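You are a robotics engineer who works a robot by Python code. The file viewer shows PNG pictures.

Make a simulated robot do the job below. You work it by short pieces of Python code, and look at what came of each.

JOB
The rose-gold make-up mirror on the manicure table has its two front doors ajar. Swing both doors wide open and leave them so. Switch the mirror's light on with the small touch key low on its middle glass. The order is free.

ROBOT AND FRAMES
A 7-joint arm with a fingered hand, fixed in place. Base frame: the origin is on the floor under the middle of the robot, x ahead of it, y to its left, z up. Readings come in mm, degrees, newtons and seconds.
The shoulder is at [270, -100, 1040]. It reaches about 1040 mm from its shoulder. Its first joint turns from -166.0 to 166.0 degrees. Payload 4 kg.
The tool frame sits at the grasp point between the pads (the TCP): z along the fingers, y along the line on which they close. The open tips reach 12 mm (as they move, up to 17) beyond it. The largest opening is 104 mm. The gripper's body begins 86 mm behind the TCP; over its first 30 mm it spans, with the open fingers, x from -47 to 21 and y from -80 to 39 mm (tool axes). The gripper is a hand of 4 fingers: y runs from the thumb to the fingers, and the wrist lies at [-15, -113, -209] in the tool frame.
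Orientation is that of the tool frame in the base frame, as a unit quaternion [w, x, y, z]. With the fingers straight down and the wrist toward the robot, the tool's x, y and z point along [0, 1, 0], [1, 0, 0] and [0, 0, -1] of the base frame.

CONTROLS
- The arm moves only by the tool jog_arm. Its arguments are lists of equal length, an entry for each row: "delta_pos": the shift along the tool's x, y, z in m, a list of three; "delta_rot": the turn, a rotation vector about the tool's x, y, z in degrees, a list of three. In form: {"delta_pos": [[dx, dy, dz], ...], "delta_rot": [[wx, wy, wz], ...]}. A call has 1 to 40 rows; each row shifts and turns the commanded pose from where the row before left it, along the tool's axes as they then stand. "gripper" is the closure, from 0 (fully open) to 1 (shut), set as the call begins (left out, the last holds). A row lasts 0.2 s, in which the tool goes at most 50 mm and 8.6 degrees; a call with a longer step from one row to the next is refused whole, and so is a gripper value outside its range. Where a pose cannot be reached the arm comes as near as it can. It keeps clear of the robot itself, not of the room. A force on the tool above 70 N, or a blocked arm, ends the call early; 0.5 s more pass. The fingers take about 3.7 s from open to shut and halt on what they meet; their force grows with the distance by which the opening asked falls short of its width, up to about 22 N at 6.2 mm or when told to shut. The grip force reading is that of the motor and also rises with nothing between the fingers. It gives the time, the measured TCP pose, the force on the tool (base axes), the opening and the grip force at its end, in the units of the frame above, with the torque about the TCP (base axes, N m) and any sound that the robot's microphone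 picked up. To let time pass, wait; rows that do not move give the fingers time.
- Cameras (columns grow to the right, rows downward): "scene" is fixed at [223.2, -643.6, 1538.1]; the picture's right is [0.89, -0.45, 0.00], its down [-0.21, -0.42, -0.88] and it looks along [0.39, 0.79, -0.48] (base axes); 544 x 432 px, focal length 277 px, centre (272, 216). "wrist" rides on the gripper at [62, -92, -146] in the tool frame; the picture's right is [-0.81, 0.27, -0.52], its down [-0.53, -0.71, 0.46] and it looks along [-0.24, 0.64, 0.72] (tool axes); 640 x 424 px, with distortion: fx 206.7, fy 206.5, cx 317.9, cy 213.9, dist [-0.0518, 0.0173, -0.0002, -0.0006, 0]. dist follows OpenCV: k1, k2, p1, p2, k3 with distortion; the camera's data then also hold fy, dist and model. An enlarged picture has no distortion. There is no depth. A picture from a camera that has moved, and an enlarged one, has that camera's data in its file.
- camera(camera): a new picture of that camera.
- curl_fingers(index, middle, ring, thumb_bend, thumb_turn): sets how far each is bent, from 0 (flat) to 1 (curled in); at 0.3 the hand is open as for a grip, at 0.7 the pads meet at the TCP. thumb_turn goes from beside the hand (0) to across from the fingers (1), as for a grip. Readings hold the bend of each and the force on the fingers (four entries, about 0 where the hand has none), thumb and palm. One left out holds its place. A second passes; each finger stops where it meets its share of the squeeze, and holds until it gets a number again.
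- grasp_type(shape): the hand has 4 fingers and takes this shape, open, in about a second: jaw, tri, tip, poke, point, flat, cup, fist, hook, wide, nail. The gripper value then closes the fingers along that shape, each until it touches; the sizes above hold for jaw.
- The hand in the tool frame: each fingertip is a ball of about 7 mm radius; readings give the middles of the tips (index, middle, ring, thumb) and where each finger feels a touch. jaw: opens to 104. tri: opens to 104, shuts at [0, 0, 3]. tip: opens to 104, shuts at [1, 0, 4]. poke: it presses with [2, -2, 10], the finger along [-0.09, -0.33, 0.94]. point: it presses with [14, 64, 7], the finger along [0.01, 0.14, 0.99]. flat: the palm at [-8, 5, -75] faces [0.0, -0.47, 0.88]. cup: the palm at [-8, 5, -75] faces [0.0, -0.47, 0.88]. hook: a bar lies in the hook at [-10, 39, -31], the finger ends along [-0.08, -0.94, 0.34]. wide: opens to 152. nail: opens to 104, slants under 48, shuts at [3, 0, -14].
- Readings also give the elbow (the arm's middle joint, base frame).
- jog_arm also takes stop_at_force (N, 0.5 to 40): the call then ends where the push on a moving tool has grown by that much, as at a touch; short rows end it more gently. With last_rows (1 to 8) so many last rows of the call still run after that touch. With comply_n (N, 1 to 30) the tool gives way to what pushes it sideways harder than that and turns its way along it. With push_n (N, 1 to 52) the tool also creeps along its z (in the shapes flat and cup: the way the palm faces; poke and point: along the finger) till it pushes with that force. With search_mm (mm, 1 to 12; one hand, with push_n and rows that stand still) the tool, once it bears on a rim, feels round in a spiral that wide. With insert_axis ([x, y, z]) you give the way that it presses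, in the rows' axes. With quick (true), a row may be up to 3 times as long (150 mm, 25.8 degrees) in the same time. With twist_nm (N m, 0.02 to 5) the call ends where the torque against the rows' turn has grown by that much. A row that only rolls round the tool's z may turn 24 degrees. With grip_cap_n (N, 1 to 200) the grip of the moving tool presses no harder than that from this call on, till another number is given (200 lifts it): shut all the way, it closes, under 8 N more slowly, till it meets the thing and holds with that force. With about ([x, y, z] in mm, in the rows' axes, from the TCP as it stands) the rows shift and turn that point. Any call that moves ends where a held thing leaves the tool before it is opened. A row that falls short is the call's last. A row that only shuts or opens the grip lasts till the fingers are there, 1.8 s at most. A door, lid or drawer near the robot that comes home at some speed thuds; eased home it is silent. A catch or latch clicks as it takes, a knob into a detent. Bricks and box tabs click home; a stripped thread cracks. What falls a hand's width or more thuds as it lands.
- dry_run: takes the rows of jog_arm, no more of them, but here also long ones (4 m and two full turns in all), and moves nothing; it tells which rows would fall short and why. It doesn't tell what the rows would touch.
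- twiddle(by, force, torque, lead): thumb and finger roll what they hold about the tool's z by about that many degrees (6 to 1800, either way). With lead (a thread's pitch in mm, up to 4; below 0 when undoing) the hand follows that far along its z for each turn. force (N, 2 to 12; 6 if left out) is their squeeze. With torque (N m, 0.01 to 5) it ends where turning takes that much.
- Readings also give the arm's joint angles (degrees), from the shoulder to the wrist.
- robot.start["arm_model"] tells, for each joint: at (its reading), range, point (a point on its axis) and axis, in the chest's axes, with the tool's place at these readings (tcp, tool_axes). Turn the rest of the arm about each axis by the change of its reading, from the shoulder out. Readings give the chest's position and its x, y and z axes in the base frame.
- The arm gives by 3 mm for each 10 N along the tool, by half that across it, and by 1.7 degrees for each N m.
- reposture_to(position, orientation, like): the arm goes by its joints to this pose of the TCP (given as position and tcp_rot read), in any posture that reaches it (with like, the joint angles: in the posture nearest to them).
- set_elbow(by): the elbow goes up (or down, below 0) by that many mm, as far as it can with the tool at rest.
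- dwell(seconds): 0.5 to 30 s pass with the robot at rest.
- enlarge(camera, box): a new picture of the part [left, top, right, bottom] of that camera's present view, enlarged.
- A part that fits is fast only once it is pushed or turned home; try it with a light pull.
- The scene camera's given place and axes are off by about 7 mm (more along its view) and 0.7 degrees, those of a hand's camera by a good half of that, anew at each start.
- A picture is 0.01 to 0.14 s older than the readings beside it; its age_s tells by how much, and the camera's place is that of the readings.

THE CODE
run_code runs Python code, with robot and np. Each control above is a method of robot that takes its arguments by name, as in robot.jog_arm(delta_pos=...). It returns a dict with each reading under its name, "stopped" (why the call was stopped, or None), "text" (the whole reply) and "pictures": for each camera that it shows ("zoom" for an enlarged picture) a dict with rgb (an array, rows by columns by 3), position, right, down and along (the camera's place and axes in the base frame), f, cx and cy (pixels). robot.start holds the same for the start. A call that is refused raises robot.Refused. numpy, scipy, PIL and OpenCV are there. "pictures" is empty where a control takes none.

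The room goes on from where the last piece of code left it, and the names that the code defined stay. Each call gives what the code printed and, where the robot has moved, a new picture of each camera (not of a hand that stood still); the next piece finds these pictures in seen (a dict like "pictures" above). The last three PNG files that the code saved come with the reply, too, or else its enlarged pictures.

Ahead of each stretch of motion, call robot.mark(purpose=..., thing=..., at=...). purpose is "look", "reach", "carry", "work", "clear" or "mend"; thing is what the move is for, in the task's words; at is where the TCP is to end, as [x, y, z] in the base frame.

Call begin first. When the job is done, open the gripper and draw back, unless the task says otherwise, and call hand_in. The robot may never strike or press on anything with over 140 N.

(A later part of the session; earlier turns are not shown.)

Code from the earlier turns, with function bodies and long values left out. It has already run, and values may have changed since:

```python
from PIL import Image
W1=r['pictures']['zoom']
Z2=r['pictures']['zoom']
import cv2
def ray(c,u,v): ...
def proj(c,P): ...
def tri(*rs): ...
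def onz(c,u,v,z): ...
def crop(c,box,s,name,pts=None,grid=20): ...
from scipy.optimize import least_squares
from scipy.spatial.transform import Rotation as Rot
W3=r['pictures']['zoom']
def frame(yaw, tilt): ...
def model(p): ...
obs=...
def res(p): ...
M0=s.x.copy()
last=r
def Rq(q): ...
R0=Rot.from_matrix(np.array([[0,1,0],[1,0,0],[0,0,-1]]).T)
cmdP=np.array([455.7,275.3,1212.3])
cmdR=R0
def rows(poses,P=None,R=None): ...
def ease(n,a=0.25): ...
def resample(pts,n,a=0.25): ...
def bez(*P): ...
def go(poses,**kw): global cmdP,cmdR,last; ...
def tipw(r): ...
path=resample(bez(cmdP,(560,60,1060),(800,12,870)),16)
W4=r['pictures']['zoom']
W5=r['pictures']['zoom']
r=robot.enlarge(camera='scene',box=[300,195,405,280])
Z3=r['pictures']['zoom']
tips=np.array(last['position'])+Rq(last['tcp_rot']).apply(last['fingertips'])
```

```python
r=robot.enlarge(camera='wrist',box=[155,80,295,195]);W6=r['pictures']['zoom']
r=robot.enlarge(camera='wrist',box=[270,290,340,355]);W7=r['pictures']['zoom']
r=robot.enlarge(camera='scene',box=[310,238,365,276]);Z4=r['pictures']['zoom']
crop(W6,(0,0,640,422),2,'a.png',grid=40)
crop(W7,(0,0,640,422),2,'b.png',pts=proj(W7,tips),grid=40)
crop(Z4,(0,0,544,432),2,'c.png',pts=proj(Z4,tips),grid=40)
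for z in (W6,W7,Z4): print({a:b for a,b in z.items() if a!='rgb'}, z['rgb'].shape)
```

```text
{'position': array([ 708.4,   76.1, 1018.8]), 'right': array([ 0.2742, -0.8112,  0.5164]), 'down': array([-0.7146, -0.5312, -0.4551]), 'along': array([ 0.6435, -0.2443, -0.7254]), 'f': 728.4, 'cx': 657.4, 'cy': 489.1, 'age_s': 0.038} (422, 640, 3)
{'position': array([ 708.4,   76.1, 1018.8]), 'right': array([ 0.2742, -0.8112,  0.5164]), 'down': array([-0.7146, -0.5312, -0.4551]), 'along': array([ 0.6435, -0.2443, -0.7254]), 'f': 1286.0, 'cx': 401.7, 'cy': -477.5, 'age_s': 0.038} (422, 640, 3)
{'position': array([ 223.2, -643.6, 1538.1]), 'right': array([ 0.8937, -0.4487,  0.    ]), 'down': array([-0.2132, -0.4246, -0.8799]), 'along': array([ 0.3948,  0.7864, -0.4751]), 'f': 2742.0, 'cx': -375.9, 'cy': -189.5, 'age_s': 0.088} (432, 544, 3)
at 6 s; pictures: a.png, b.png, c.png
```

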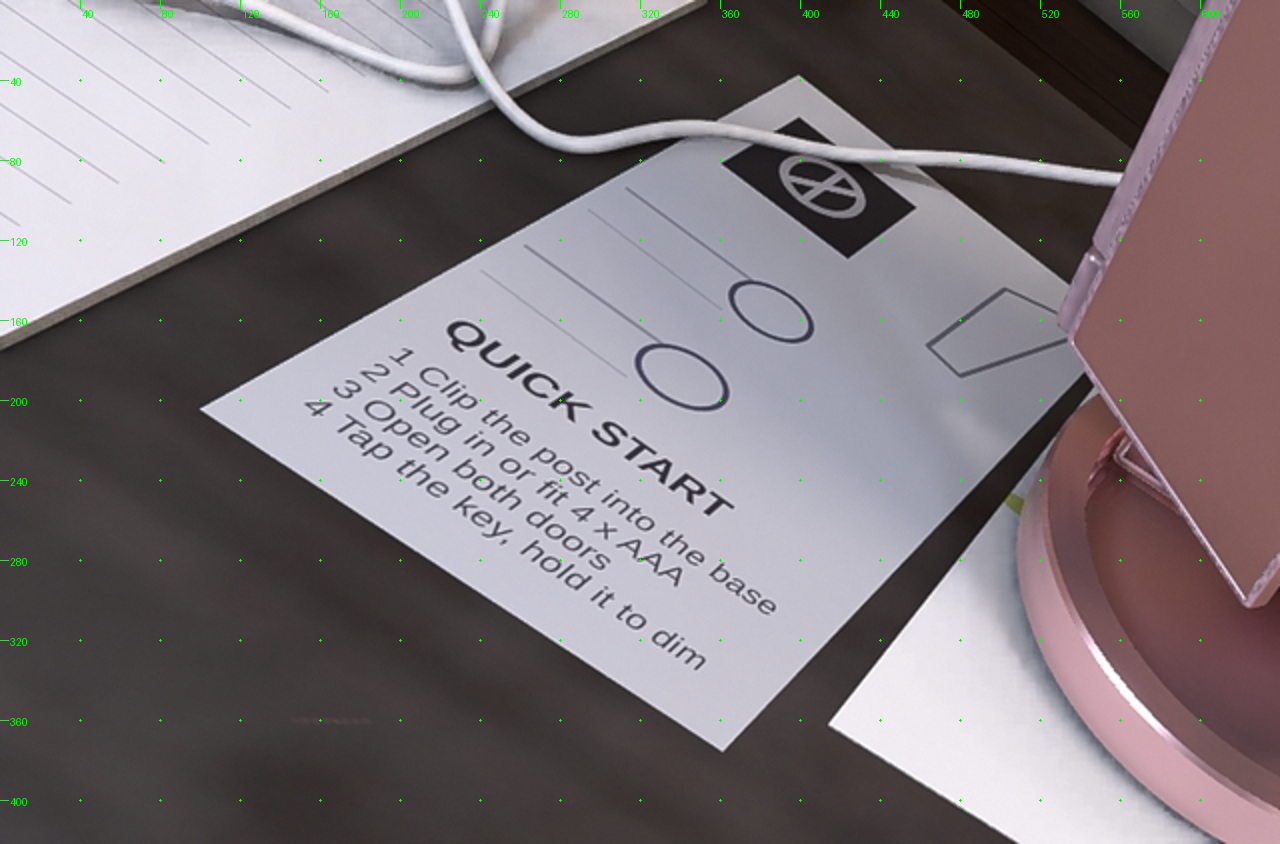

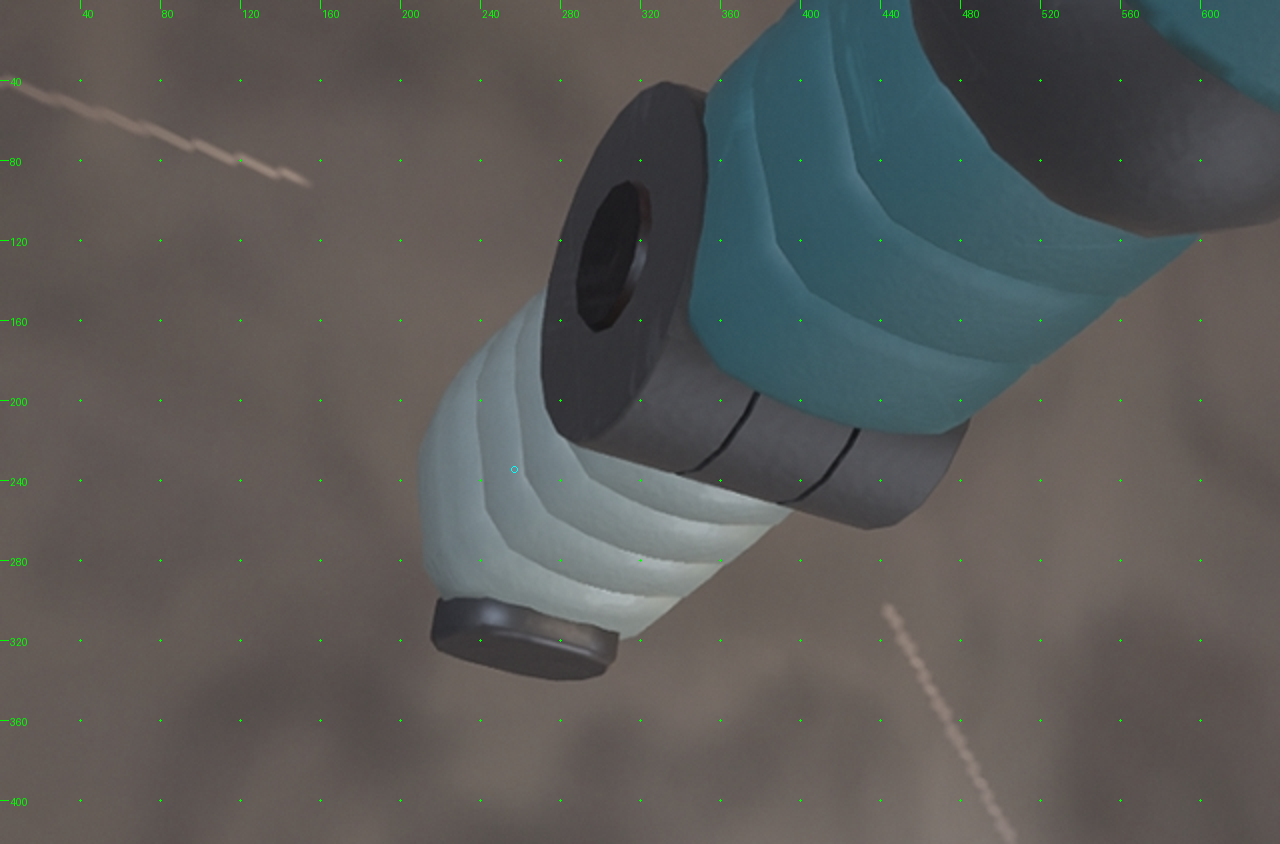

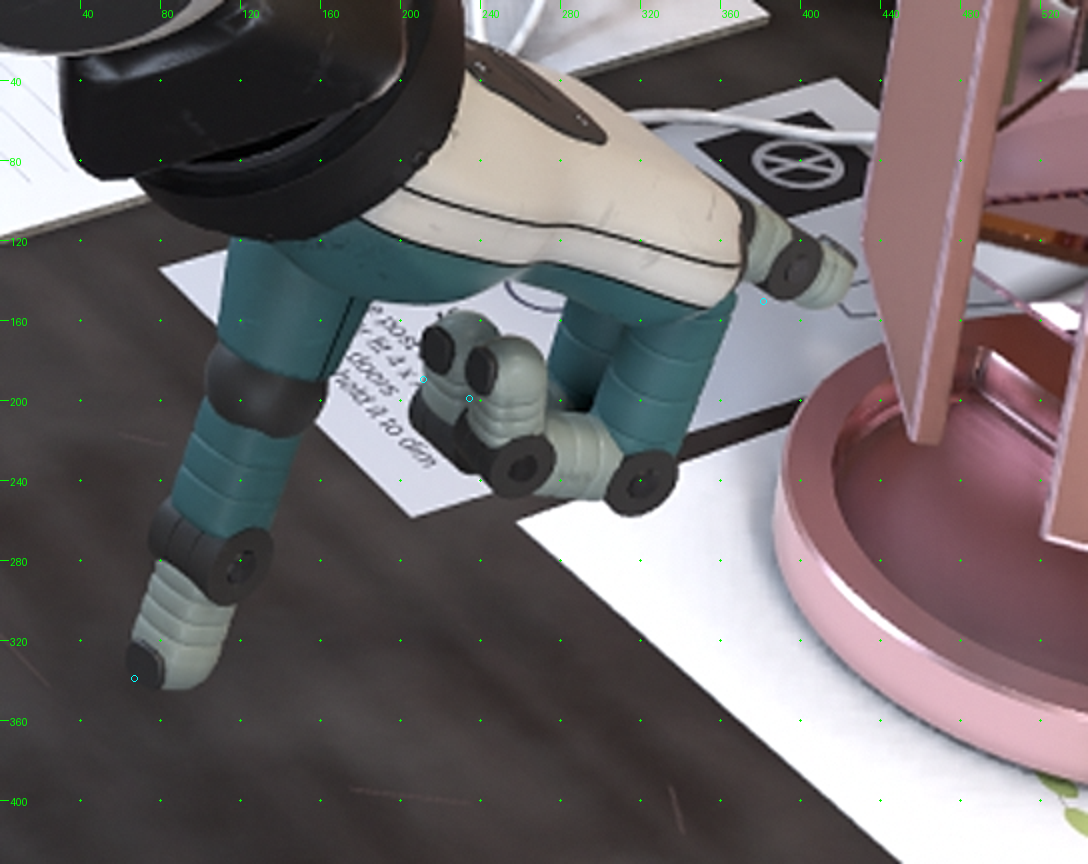

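```python
np.set_printoptions(suppress=True,linewidth=160)
Z0=dict(Z2);Z0.update(f=1596.7,cx=571.5,cy=581.8)
tips0=np.array([454.6,275.2,1213.0])+Rq([-0.002,0.707,0.707,0]).apply([[9.6,69.6,-1.4],[-0.7,-59.4,2.0]])
def corr(c,d):
    A=np.array([c['right'],c['down'],c['along']]).T
    B=A@Rot.from_rotvec(d[3:],degrees=True).as_matrix()
    o=dict(c);o.update(position=np.array(c['position'])+A@d[:3],right=B[:,0],down=B[:,1],along=B[:,2]);return o
def err(c,P,uv,sig):
    P=np.atleast_2d(P);dep=(P-c['position'])@c['along']
    return ((proj(c,P)-np.atleast_2d(uv))*dep[:,None]/c['f']/sig).ravel()
def res(x,show=False):
    p=x[:11];ds=x[11:17];dw=x[17:23];d0=x[23:29];zt=x[29];C=np.c_[x[30:38].reshape(4,2),np.full(4,zt)]
    P=model(p);S=lambda c:corr(c,ds);Wc=lambda c:corr(c,dw);Wo=lambda c:corr(c,dw+d0)
    parts=[err(S(Z2),P,obs,0.6),
     err(Wc(W4),P[[2,3,6,7]],[(217,259),(124,117),(294,309),(417,322)],0.6),
     err(Wc(W5),P[[5]],[(516,14)],1.0),
     err(Wo(W3),P[[0,8]],[(428,95),(425,70)],1.0),
     err(S(Z4),C,[(79,134),(206,259),(418,39),(257,261)],0.5),
     err(Wo(W1),C,[(162,267),(329,381),(285,42),(358,366)],0.7),
     err(Wc(W6),C,[(100,204.5),(361.5,376),(399.5,37.5),(414,362)],0.5),
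     err(S(Z4),tips,[(410,137),(232,174),(254,186),(88,324)],1.2),
     err(S(Z0),tips0,[(351,295),(148,337)],2),
     err(Wc(W7),tips[3],[(276,255)],1.0),
     ds/[7,7,10,.7,.7,.7],dw/[4,4,4,.4,.4,.4],d0/[1,1,1,.1,.1,.1]]
    if show:
        for q in parts: print(q.round(1))
    return np.concatenate(parts)
x0=np.r_[M0,np.zeros(18),777,900,224,895,119,1107,216,916,107]
s=least_squares(res,x0);res(s.x,True)
M=s.x[:11];DS=s.x[11:17];DW=s.x[17:23]
print(s.x.round(1));print(np.sqrt(np.diag(np.linalg.inv(s.jac.T@s.jac))).round(1));print(model(M).round(1))
n,l,u=frame(M[3],M[4])
def onplane(c,uv,P0,N):
    o,d=ray(c,*uv);return o+d*((P0-o)@N)/(d@N)
for dep in (8,10,12,14):
    K=onplane(corr(W4,DW),(332.5,150),M[:3]-dep*n,n);print(dep,K.round(1),(K-M[:3])@l)
```

```text
[-0.2  1.  -0.2 -0.6  0.3  0.  -0.2 -2.5  0.9 -0.5 -0.3 -0.1  0.6  0.7  0.1  0.7  1.1  1.5 -0.8 -0.5]
[ 0.   0.2 -1.1  0.2 -0.6 -0.1 -0.1  0. ]
[ 0.3 -0.6]
[0.2 0.8 0.8 0.1]
[ 0.   0.5 -0.4 -0.7 -0.3  0.4  0.3 -0.3]
[ 0.  -0.5  0.2  0.3 -0.4 -0.5 -0.6  0.1]
[-0.2  0.1  0.5 -0.   0.5  0.   0.1  0.3]
[-1.7  0.2  0.3  0.6  0.7 -0.2 -0.1  0.4]
[-0.7  0.  -0.2 -0.2]
[ 0.7 -1. ]
[ 0.4  0.3  0.2 -0.3 -0.8 -0.2]
[-0.4  0.2  1.1 -0.3 -1.3  0.7]
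[-0.   0.2 -0.2  0.1 -0.3  0.6]
[1008.5   38.2 1042.3    2.9   -0.3  160.8  229.4   75.2   35.5   35.    21.7    2.8    2.     1.9   -0.2   -0.6   -0.1   -1.5    0.8    4.5   -0.1   -0.5
    0.3   -0.     0.2   -0.2    0.    -0.     0.1  770.1  894.   229.6  890.5  125.1 1094.1  222.6  910.2  113.4]
[1.2 1.1 1.  0.3 0.2 0.7 0.7 0.4 0.4 0.5 0.7 4.2 2.4 2.4 0.1 0.2 0.1 1.  0.9 1.  0.1 0.2 0.2 0.9 0.9 0.9 0.1 0.1 0.1 1.3 1.4 1.4 1.2 1.1 2.  1.6 1.2 1.1]
[[1004.5  118.5 1042.3]
 [ 964.    55.1 1042.1]
 [ 965.3   55.2  812.7]
 [1005.8  118.5  812.9]
 [1012.6  -42.1 1042.3]
 [ 966.4   17.2 1042.1]
 [ 967.8   17.3  812.7]
 [1013.9  -42.1  812.9]
 [1025.9  122.6 1042.4]
 [1034.4  -44.  1042.4]]
8 [1017.6   39.3  853.1] 0.7159853701627247
10 [1019.6   39.1  852. ] 0.37428532607769244
12 [1021.6   38.9  851. ] 0.03258528199266585
14 [1023.6   38.6  849.9] -0.30911476209235367
at 6 s; pictures: none, as the robot has not moved
```

```python
TIP=np.array([11.8,97.8,-27.1])
def pose(tip,yaw=0,pitch=0):
    R=Rot.from_euler('ZY',[yaw,-pitch],degrees=True)*R0
    return (np.array(tip,float)-R.apply(TIP),R)
def cmdtip(): return cmdP+cmdR.apply(TIP)
ZW=868
path=resample(bez(cmdtip(),(925,36,ZW+5),(950,37,ZW),(987,38,ZW)),7,0.35)
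print(path.round(1))
ps=[pose(p) for p in path]
robot.mark(purpose='reach',thing='left door of the mirror',at=ps[-1][0].round().tolist())
r=go(ps)
r=robot.enlarge(camera='wrist',box=[260,70,440,220]);W8=r['pictures']['zoom']
r=robot.enlarge(camera='scene',box=[345,195,405,280]);Z5=r['pictures']['zoom']
```

```text
[[900.9  25.1 894.4]
 [910.8  28.8 886.9]
 [928.8  33.5 877.1]
 [948.8  36.2 871. ]
 [969.8  37.5 868.5]
 [982.7  37.9 868. ]
 [987.   38.  868. ]]
clock: 7.9
position: [887.1, 28.1, 842.9]
tcp_rot: [-0.002, 0.707, 0.707, -0.001]
contact_force: [0.5, -0.1, -0.4]
torque: [-0.01, 0.0, -0.01]
finger_gap: 145.8
finger_force: 0.0
shape: fingers
bend: [0.0, 1.0, 1.0, 0.3, 0.97]
finger forces: [0.0, 0.1, 0.0, 0.0, 0.0, 0.0]
fingertips: [[11.8, 97.8, -27.1], [-10.4, -7.1, -56.8], [-25.3, -8.7, -62.8], [-0.7, -59.4, 2.0]]
joint angles: [-14.7, 36.9, -2.6, 111.9, -128.3, 8.1, 139.7]
elbow: [547.6, -27.7, 1352.8]
joints allow a turn about the tool's z of: [10.0, -350.0]
chest position: [271.6, -0.2, 1038.6]
chest axes: [[1.0, 0.0, -0.0019], [0.0, 1.0, 0.0004], [0.0019, -0.0004, 1.0]]
cmd [889.2  26.2 840.9] tip [985.   39.9 869.6]
at 8 s; pictures: scene, wrist, 024_zoom.png, 025_zoom.png
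```

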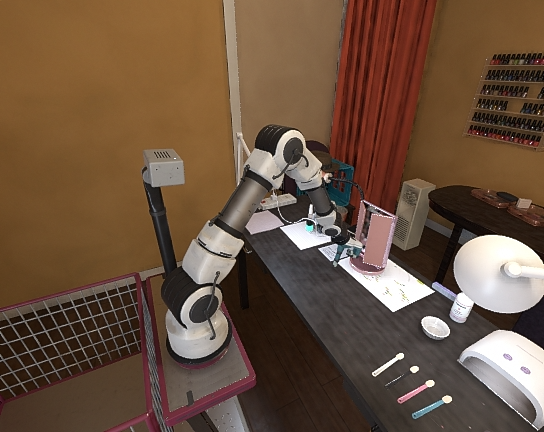

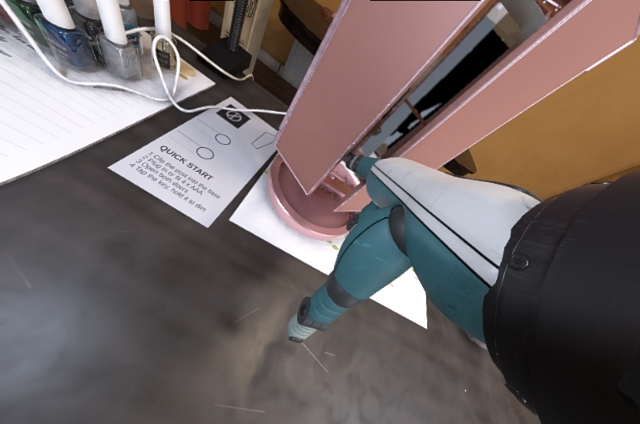

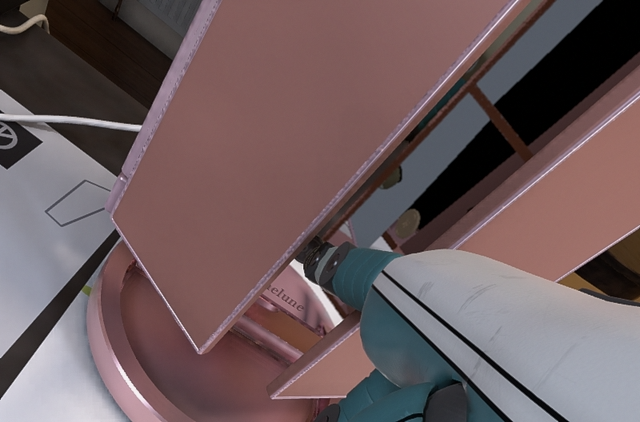

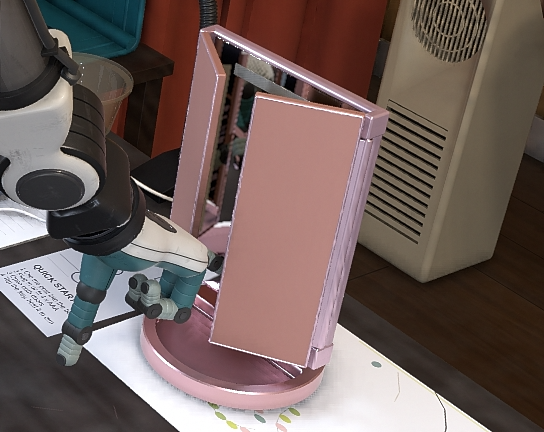

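```python
nh=np.r_[n[:2],0]/np.linalg.norm(n[:2]);lh=np.r_[l[:2],0]
HL=np.array([1008.5,118.5,ZW]);HR=np.array([1016.6,-42.0,ZW])
def doortip(side,th,yaw=0,ov=18):
    H=HL if side>0 else HR;t=np.radians(th)
    d=-side*lh*np.cos(t)+nh*np.sin(t);m=-nh*np.cos(t)-side*lh*np.sin(t)
    f=np.array([np.cos(np.radians(yaw)),np.sin(np.radians(yaw)),0]);sd=np.array([-f[1],f[0],0])*side
    if f@m>0: return H+75*d+3*m+ov*f-7.5*sd
    return H+(75-ov)*d+10.5*m
pts=[cmdtip()]+[doortip(1,t) for t in np.arange(38,131,2)]
path=resample(pts,20,0.1);print(path.round(1))
ps=[pose(p) for p in path]
robot.mark(purpose='work',thing='left door of the mirror',at=ps[-1][0].round().tolist())
r=go(ps,stop_at_force=3.5)
r=robot.enlarge(camera='scene',box=[330,190,415,280]);Z6=r['pictures']['zoom']
```

```text
[[986.8  39.6 868. ]
 [986.2  44.6 868. ]
 [983.1  49.8 868. ]
 [977.9  53.8 868. ]
 [973.   58.3 868. ]
 [968.6  63.3 868. ]
 [964.6  68.6 868. ]
 [961.1  74.2 868. ]
 [958.1  80.1 868. ]
 [955.6  86.3 868. ]
 [953.7  92.6 868. ]
 [952.4  99.1 868. ]
 [951.6 105.7 868. ]
 [950.9 112.3 868. ]
 [950.5 118.9 868. ]
 [951.  125.5 868. ]
 [952.2 132.1 868. ]
 [954.1 138.4 868. ]
 [956.  143.  868. ]
 [956.7 144.5 868. ]]
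clock: 14.2
position: [857.2, 133.3, 842.2]
tcp_rot: [-0.002, 0.707, 0.707, 0.0]
contact_force: [-0.1, 0.6, 0.6]
torque: [0.0, 0.03, 0.05]
finger_gap: 144.7
finger_force: 0.1
shape: fingers
bend: [0.0, 1.0, 1.0, 0.3, 0.97]
finger forces: [0.0, 0.0, 0.1, 0.0, 0.1, 0.0]
fingertips: [[12.1, 96.0, -25.0], [-10.4, -7.1, -56.8], [-25.3, -8.7, -62.8], [-0.7, -59.4, 2.0]]
joint angles: [-38.4, 38.6, -17.6, 111.1, -107.7, 5.7, 133.9]
elbow: [508.6, 71.3, 1346.9]
joints allow a turn about the tool's z of: [0.0, -360.0]
chest position: [271.6, 0.2, 1038.6]
chest axes: [[1.0, 0.0, -0.0018], [0.0, 1.0, 0.0], [0.0018, 0.0, 1.0]]
cmd [858.9 132.7 840.9] tip [953.3 145.3 867. ]
at 14 s; pictures: scene, wrist, 028_zoom.png
```

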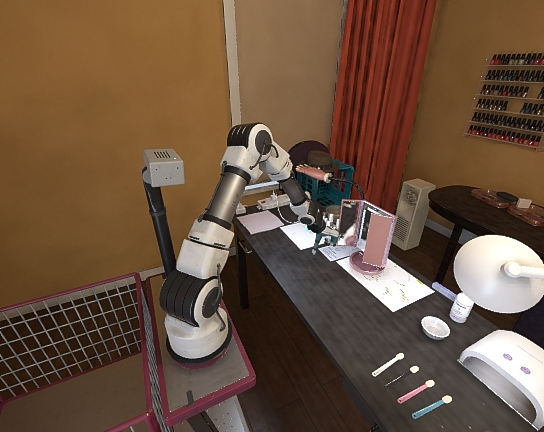

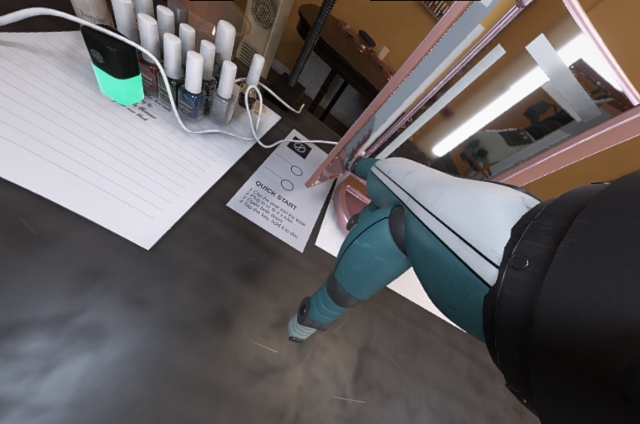

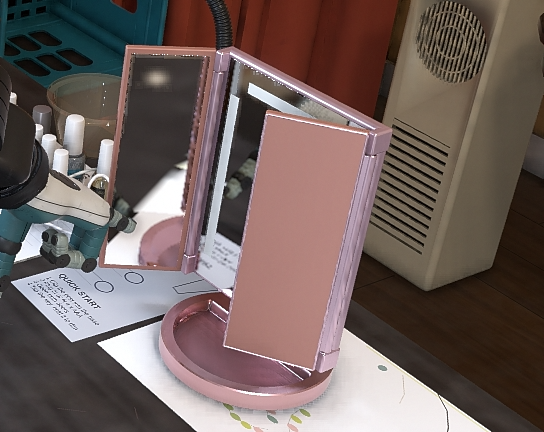

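```python
def doorang(c,uv,side,z=1042.3):
    P=onz(corr(c,DS),*uv,z);v=P-(HL if side>0 else HR);v[2]=0
    return P,round(np.linalg.norm(v),1),round(np.degrees(np.arctan2(v@nh,-side*v@lh))%360,1)
print(doorang(Z6,(126,46),1),doorang(Z6,(100,265),1,812.8))
crop(Z6,(80,20,420,420),3,'a.png',pts=proj(corr(Z6,DS),model(M)),grid=20)
# cable
print(tri(ray(corr(W6,DW),560,90),ray(corr(Z4,DS),435,69)),tri(ray(corr(W6,DW),345,64),ray(corr(Z4,DS),340,58)))
```

```text
(array([ 946.5,  167.4, 1042.3]), np.float64(79.0), np.float64(131.2)) (array([948.8, 166.4, 812.8]), np.float64(76.5), np.float64(131.6))
(array([1006.9,  122. ,  845.2]), [5.2, 5.2]) (array([1048.2,  226.7,  769.5]), [0.5, 0.5])
at 14 s; pictures: a.png
```

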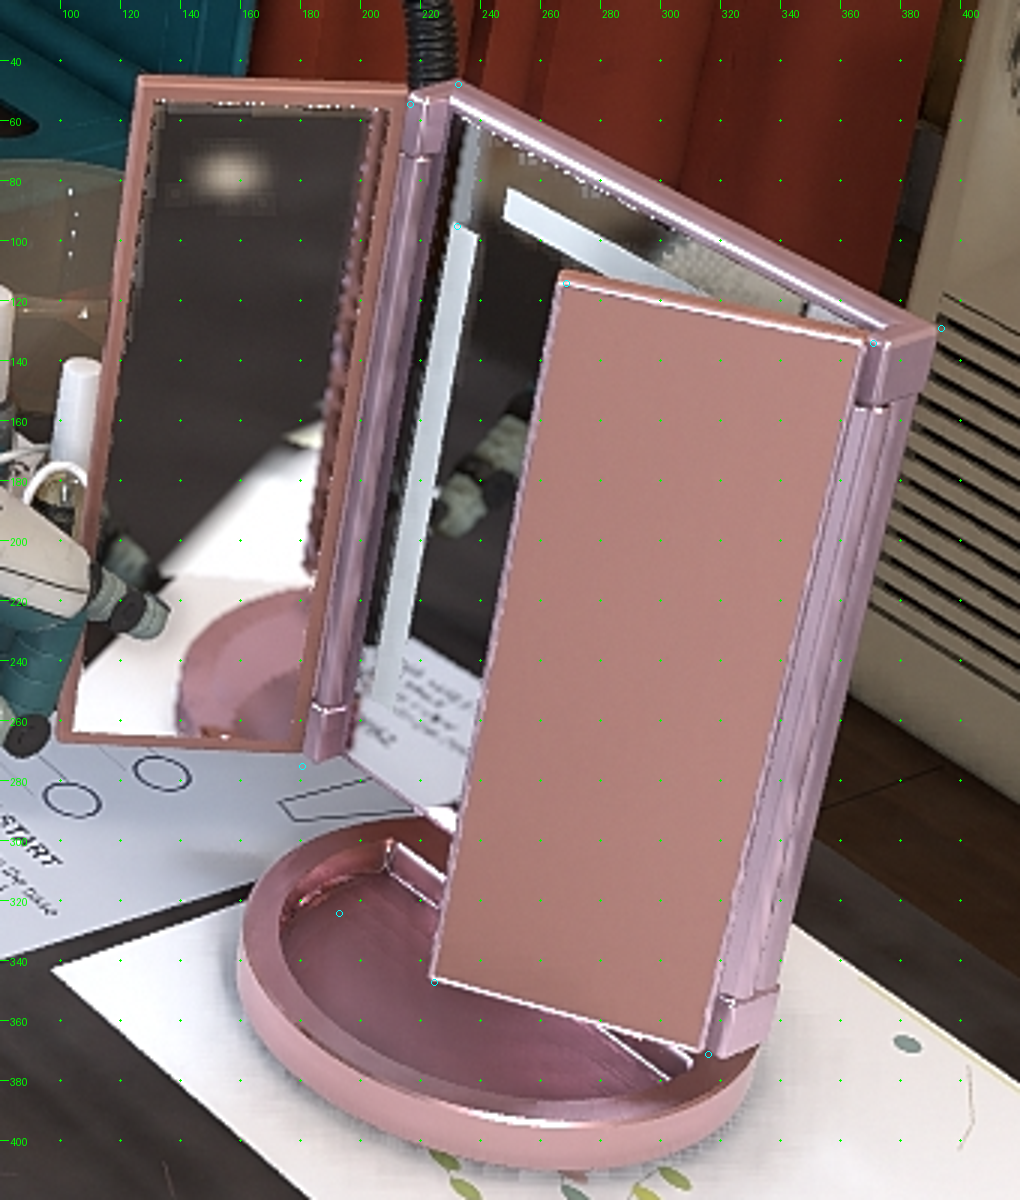

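```python
def cmp(name='a.png'):
    z=robot.enlarge(camera='scene',box=[345,195,405,280])['pictures']['zoom']
    g=lambda c:cv2.cvtColor(c['rgb'],cv2.COLOR_RGB2GRAY)
    Image.fromarray(np.dstack([g(Z2),g(z),g(z)])).resize((1088,864),Image.BICUBIC).save(name);return z
cmp('b.png')
pts=[cmdtip()]+[doortip(1,t) for t in np.arange(132,166,1)]
path=resample(pts,9,0.15)
ps=[pose(p) for p in path]
robot.mark(purpose='work',thing='left door of the mirror',at=ps[-1][0].round().tolist())
r=go(ps,stop_at_force=1.5)
Z7=cmp()
crop(Z7,(0,0,544,432),2,'c.png',grid=20)
```

```text
clock: 16.5
position: [883.3, 158.5, 841.0]
tcp_rot: [-0.002, 0.707, 0.707, 0.0]
contact_force: [-0.1, 0.0, -0.6]
torque: [-0.02, 0.03, -0.01]
finger_gap: 150.5
finger_force: 0.3
shape: fingers
bend: [0.0, 1.0, 1.0, 0.3, 0.97]
finger forces: [0.5, 0.0, 0.0, 0.0, 0.0, 0.0]
fingertips: [[13.4, 102.0, -31.6], [-10.4, -7.1, -56.8], [-25.3, -8.7, -62.8], [-0.7, -59.4, 2.0]]
touch: [[18.8, 108.5, -32.4], -, -, -]
joint angles: [-54.3, 47.4, -39.3, 104.6, -103.4, -8.6, 139.8]
elbow: [484.6, 156.2, 1301.1]
joints allow a turn about the tool's z of: [0.0, 0.0]
chest position: [271.6, 0.4, 1038.6]
chest axes: [[1.0, 0.0, -0.0018], [0.0, 1.0, -0.0002], [0.0018, 0.0002, 1.0]]
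cmd [883.2 157.7 840.9] tip [985.4 171.8 872.3]
at 17 s; pictures: scene, wrist, b.png, a.png, c.png
```

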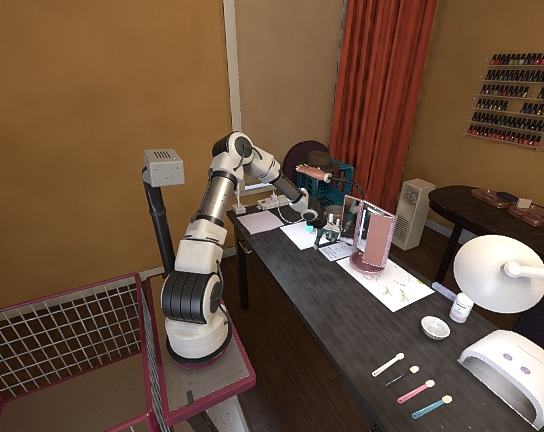

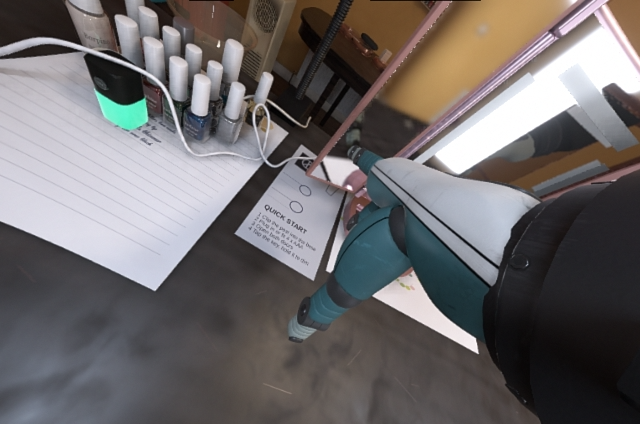

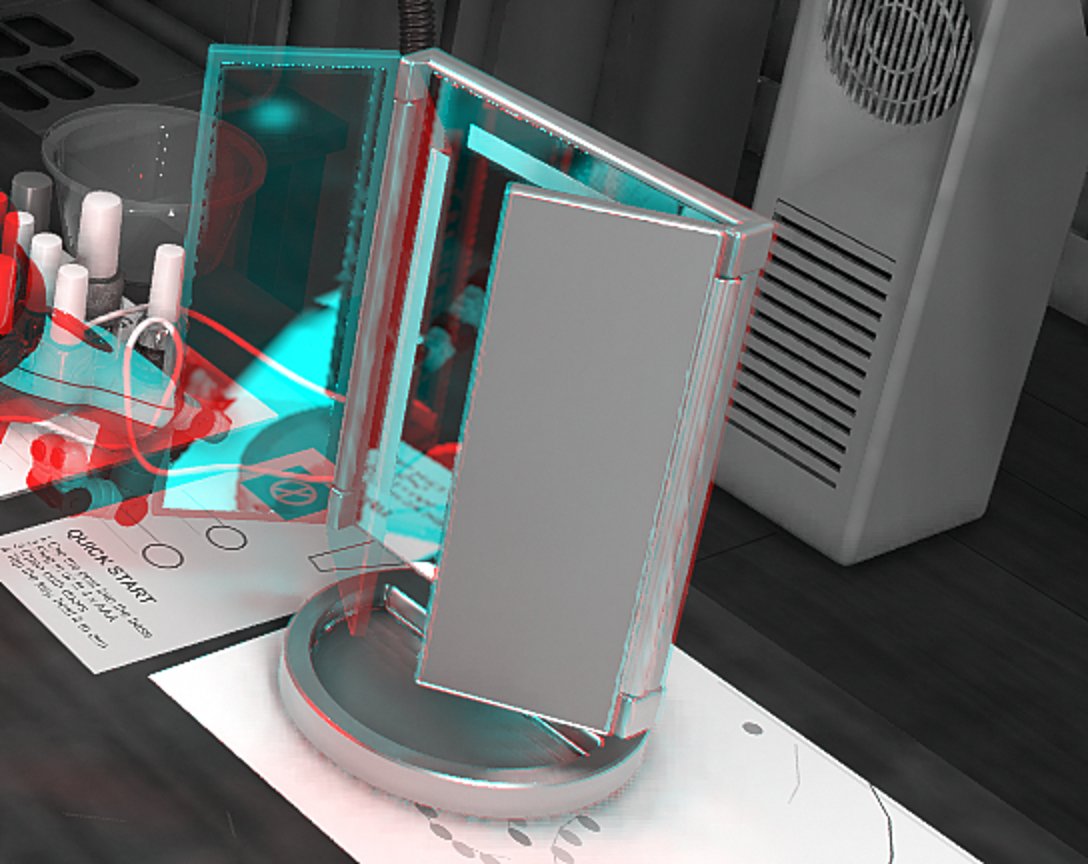

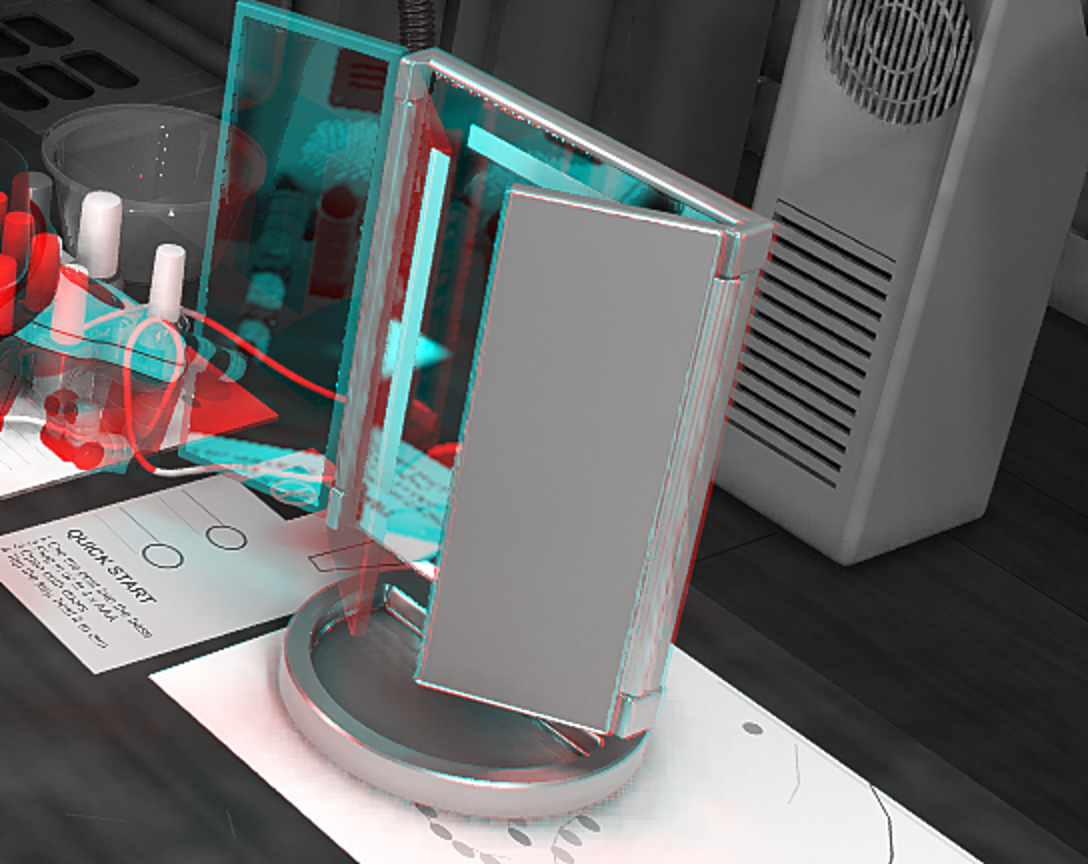

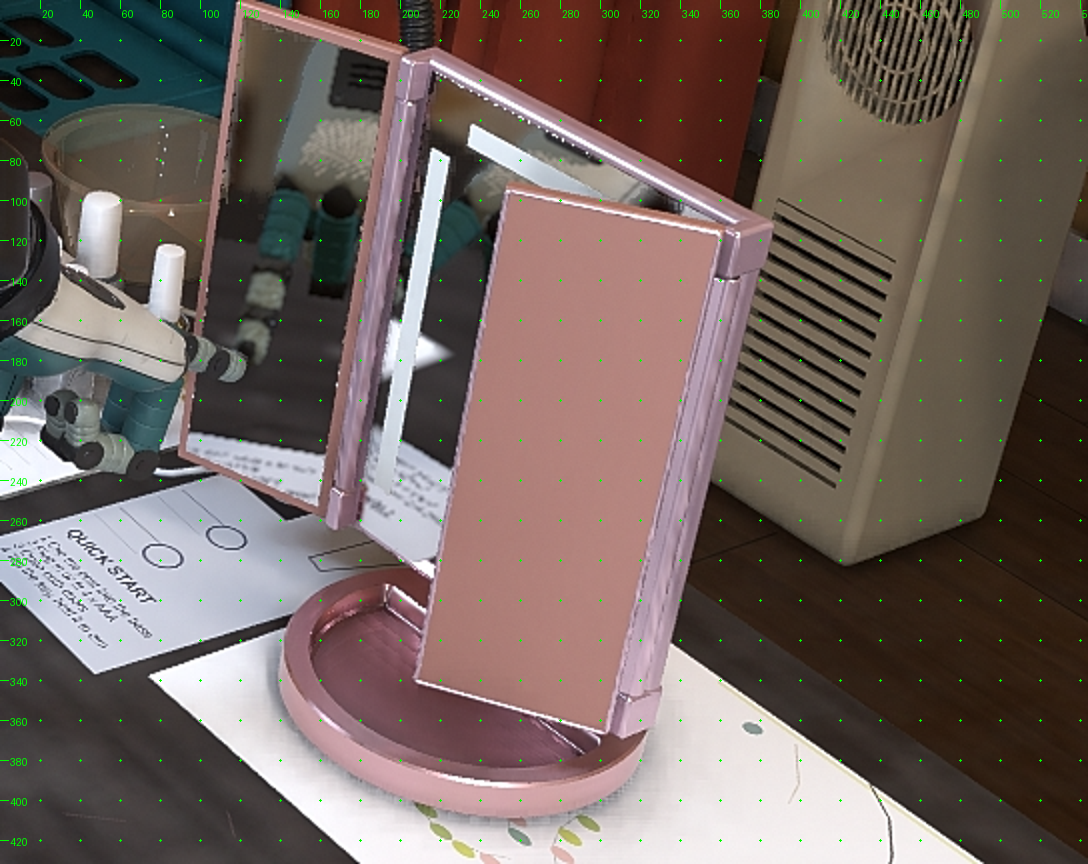

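```python
print(doorang(Z7,(119,1),1),doorang(Z7,(89,227),1,812.8))
print(doorang(Z7,(254,94),-1),doorang(Z7,(207,341),-1,812.8),doorang(Z7,(360,116),-1),doorang(Z2,(363.5,117.5),-1),doorang(Z2,(256,96),-1))
HR=np.array([1015.2,-41.0,ZW])
t0=cmdtip()
path=resample(bez(t0,(940,160,ZW),(975,80,ZW),(988,36,ZW)),8,0.3);print(path.round(1))
ps=[pose(p) for p in path]
pts2=[path[-1]]+[doortip(-1,t) for t in np.arange(38,167,2)]
ps2=[pose(p) for p in resample(pts2,27,0.08)]
d=robot.dry_run(**rows(ps+ps2));print(d['text'])
if 'every row is in reach' in d['text']:
    robot.mark(purpose='reach',thing='right door of the mirror',at=ps[-1][0].round().tolist())
    r=go(ps)
    W9=robot.enlarge(camera='wrist',box=[260,70,440,220])['pictures']['zoom']
    Z8=robot.enlarge(camera='scene',box=[330,190,415,280])['pictures']['zoom']
```

```text
(array([ 985.6,  197.3, 1042.3]), np.float64(82.1), np.float64(166.7)) (array([987. , 198.3, 812.8]), np.float64(82.6), np.float64(167.8))
(array([ 967.1,   19.9, 1042.3]), np.float64(79.3), np.float64(35.7)) (array([967.3,  19.7, 812.8]), np.float64(79.0), np.float64(35.7)) (array([1011.2,  -39.6, 1042.3]), np.float64(5.9), np.float64(63.1)) (array([1011.7,  -42.3, 1042.3]), np.float64(4.9), np.float64(90.6)) (array([ 966.2,   16.8, 1042.3]), np.float64(77.4), np.float64(37.7))
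[[975.9 167.8 868. ]
 [964.9 156.5 868. ]
 [962.  131.2 868. ]
 [966.4 105.8 868. ]
 [973.5  81.  868. ]
 [981.5  56.5 868. ]
 [986.4  41.1 868. ]
 [988.   36.  868. ]]
every row is in reach
fingertips at the last pose, as now bent (base frame): [[998.0, -90.0, 877.0], [888.0, -116.0, 899.0], [886.0, -131.0, 905.0], [835.0, -106.0, 840.0]]
clock: 18.7
position: [889.6, 23.9, 842.1]
tcp_rot: [-0.002, 0.707, 0.707, 0.0]
contact_force: [0.2, -0.1, -0.1]
torque: [-0.02, -0.04, -0.01]
finger_gap: 143.6
finger_force: 0.1
shape: fingers
bend: [0.0, 1.0, 1.0, 0.3, 0.97]
finger forces: [0.0, 0.0, 0.0, 0.1, 0.1, 0.0]
fingertips: [[12.6, 95.9, -24.5], [-10.4, -7.1, -56.8], [-25.3, -8.7, -62.8], [-0.7, -59.4, 2.0]]
joint angles: [-12.0, 37.1, 0.3, 111.8, -124.7, 9.1, 134.8]
elbow: [549.0, -36.8, 1353.9]
joints allow a turn about the tool's z of: [10.0, -350.0]
chest position: [271.6, -0.3, 1038.6]
chest axes: [[1.0, 0.0, -0.0019], [0.0, 1.0, 0.0005], [0.0019, -0.0005, 1.0]]
cmd [890.2  24.2 840.9] tip [985.6  36.4 866.4]
at 19 s; pictures: scene, wrist, 036_zoom.png, 037_zoom.png
```

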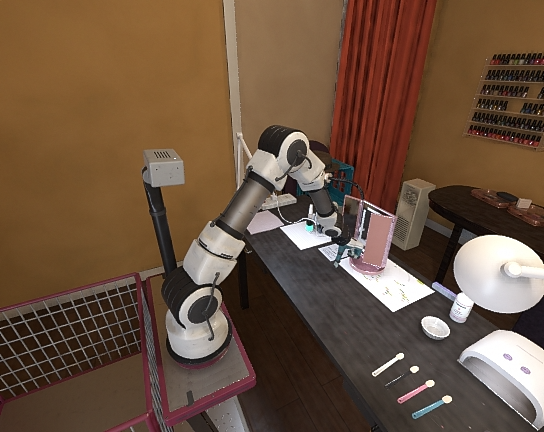

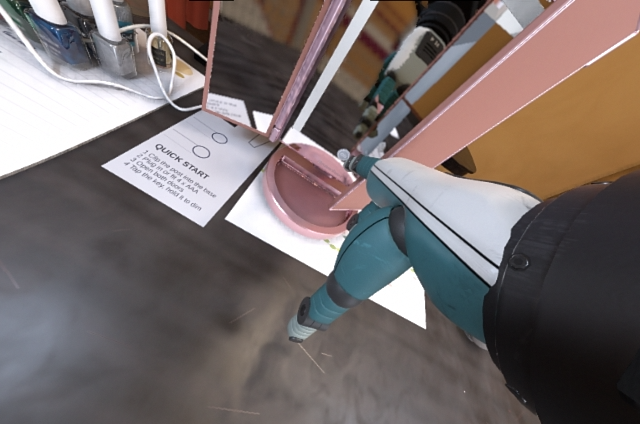

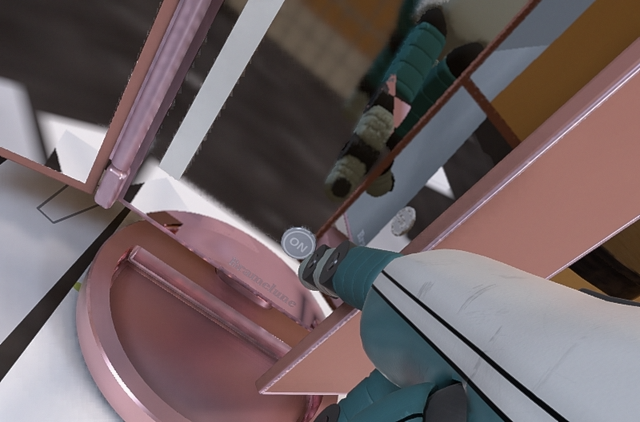

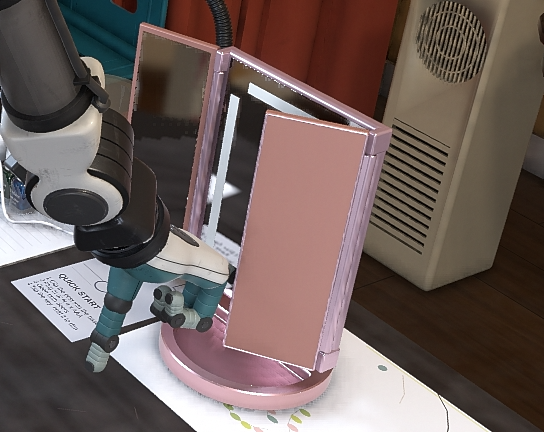

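```python
HR=np.array([1015.3,-42.0,ZW])
pts2=[cmdtip()]+[doortip(-1,t) for t in np.arange(38,167,2)]
ps2=[pose(p) for p in resample(pts2,27,0.08)]
robot.mark(purpose='work',thing='right door of the mirror',at=ps2[-1][0].round().tolist())
r=go(ps2,stop_at_force=2.0)
W10=robot.enlarge(camera='wrist',box=[220,40,420,210])['pictures']['zoom']
Z9=robot.enlarge(camera='scene',box=[330,190,420,290])['pictures']['zoom']
crop(Z9,(0,0,544,432),2,'a.png',grid=20,pts=proj(corr(Z9,DS),model(M)))
crop(W10,(0,0,640,422),2,'b.png',grid=40)
```

```text
clock: 20.1
position: [887.4, 18.1, 841.7]
tcp_rot: [-0.002, 0.707, 0.707, 0.0]
contact_force: [0.3, -0.6, -0.9]
torque: [0.02, 0.02, 0.01]
finger_gap: 143.7
finger_force: 0.1
shape: fingers
bend: [0.0, 1.0, 1.0, 0.3, 0.97]
finger forces: [0.0, 0.1, 0.1, 0.0, 0.0, 0.0]
fingertips: [[9.8, 97.3, -25.4], [-10.4, -7.1, -56.8], [-25.3, -8.7, -62.8], [-0.7, -59.4, 2.0]]
joint angles: [-11.1, 36.8, 0.6, 112.3, -127.8, 9.2, 137.2]
elbow: [546.8, -42.3, 1354.6]
joints allow a turn about the tool's z of: [10.0, -350.0]
chest position: [271.6, -0.9, 1038.2]
chest axes: [[1.0, -0.0001, -0.0019], [0.0001, 1.0, 0.0005], [0.0019, -0.0005, 1.0]]
stopped in row 4: the force on the tool changed by as much as was asked; the commanded pose now lies on the row's line, as far along as the tool got
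cmd [887.4  18.1 841.7] tip [984.8  27.8 866.9]
at 20 s; pictures: scene, wrist, a.png, b.png
```

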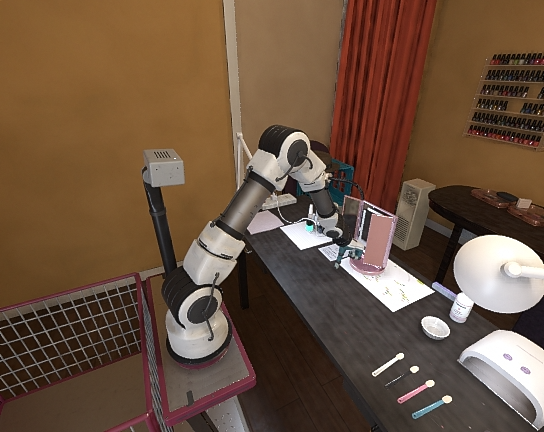

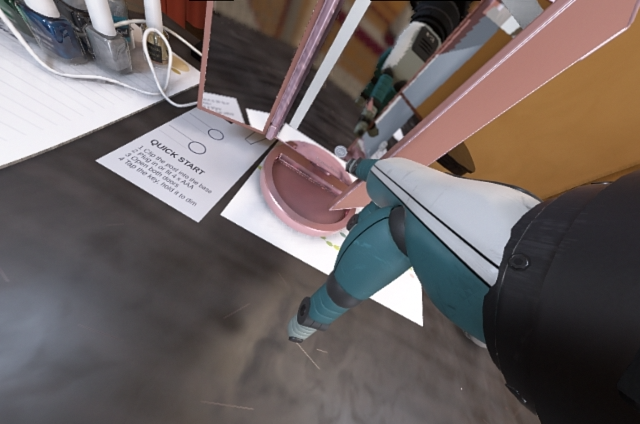

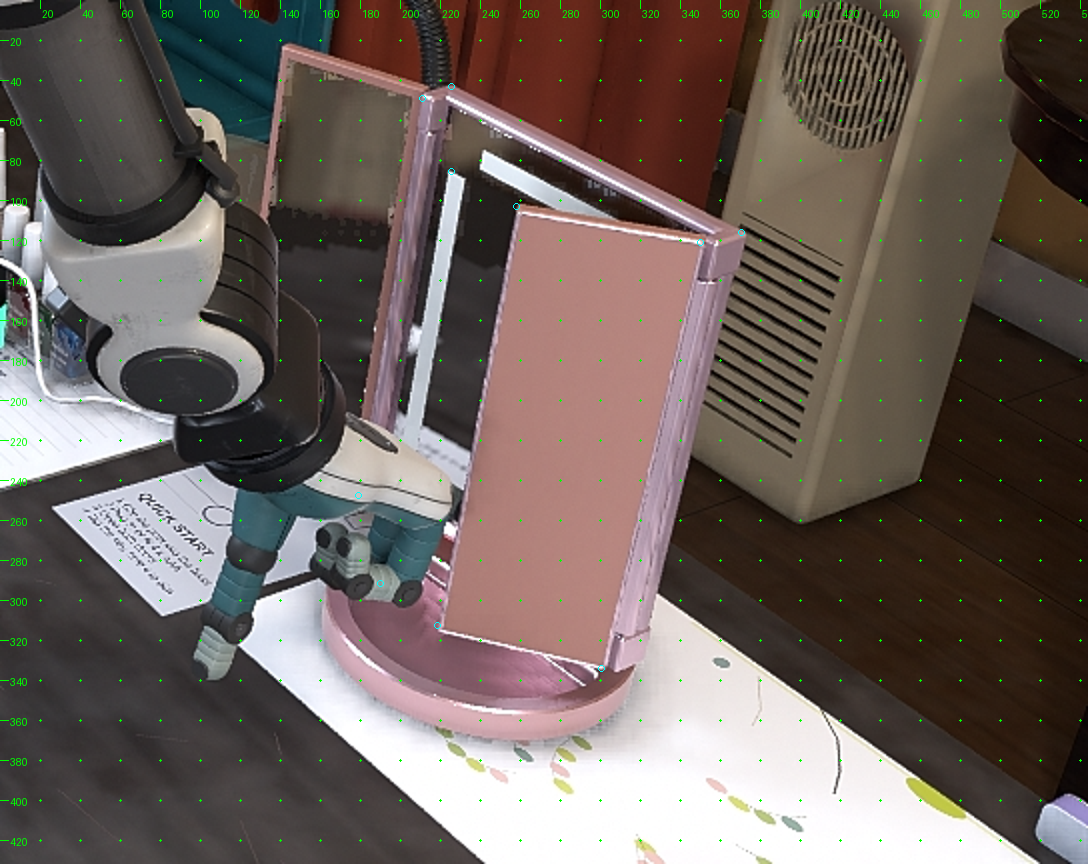

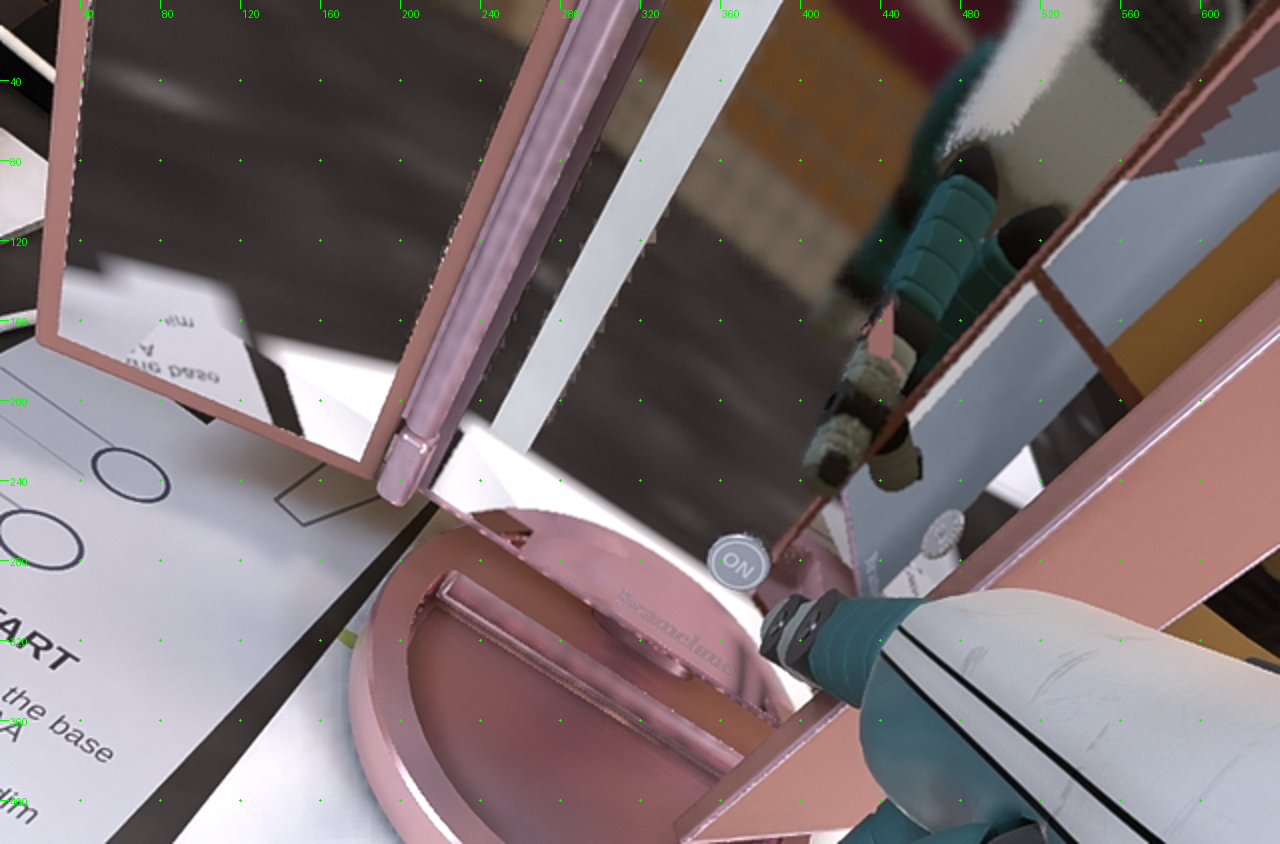

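```python
def nearest_on(ps,p):
    Q=resample([q[0] for q in ps],2000,1e-6);return Q[np.argmin(np.linalg.norm(Q-p,axis=1))]
cmdP=nearest_on(ps2,cmdP);cmdR=R0;print(cmdP,cmdtip(),doortip(-1,39),doortip(-1,44))
HR=np.array([1016.3,-43.0,ZW])
ths=np.arange(39,166,1.0);off=cmdtip()-doortip(-1,39)
pts2=[doortip(-1,t)+off*max(0,1-(t-39)/50) for t in ths];print(off)
ps2=[pose(p) for p in resample(pts2,26,0.08)]
robot.mark(purpose='work',thing='right door of the mirror',at=ps2[-1][0].round().tolist())
r=go(ps2,stop_at_force=3.5)
W11=robot.enlarge(camera='wrist',box=[200,40,420,230])['pictures']['zoom']
Z10=robot.enlarge(camera='scene',box=[330,190,420,290])['pictures']['zoom']
crop(Z10,(0,0,544,432),2,'a.png',grid=20,pts=proj(corr(Z10,DS),model(M)))
crop(W11,(0,0,640,422),2,'b.png',grid=40)
```

```text
[889.35417066  17.77989494 840.9       ] [987.15417066  29.57989494 868.        ] [985.441945    23.32392733 868.        ] [980.58437201  18.9327855  868.        ]
[0.71222567 7.25596761 0.        ]
clock: 27.6
position: [895.5, -107.3, 842.4]
tcp_rot: [-0.002, 0.707, 0.707, 0.0]
contact_force: [1.2, 0.1, -0.5]
torque: [-0.02, 0.01, 0.01]
finger_gap: 144.1
finger_force: 0.1
shape: fingers
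bend: [0.0, 1.0, 1.0, 0.3, 0.97]
finger forces: [0.1, 0.0, 0.0, 0.0, 0.0, 0.0]
fingertips: [[12.4, 97.4, -25.3], [-10.4, -7.1, -56.8], [-25.3, -8.7, -62.8], [-0.7, -59.4, 2.0]]
joint angles: [13.8, 37.4, 14.5, 112.9, -139.2, 8.7, 132.5]
elbow: [552.7, -160.8, 1352.2]
joints allow a turn about the tool's z of: [20.0, -340.0]
chest position: [271.5, -1.4, 1038.2]
chest axes: [[1.0, 0.0, -0.0019], [0.0, 1.0, 0.0009], [0.0019, -0.0009, 1.0]]
cmd [ 896.3 -108.3  840.9] tip [993.  -95.  867.5]
at 28 s; pictures: scene, wrist, a.png, b.png
```

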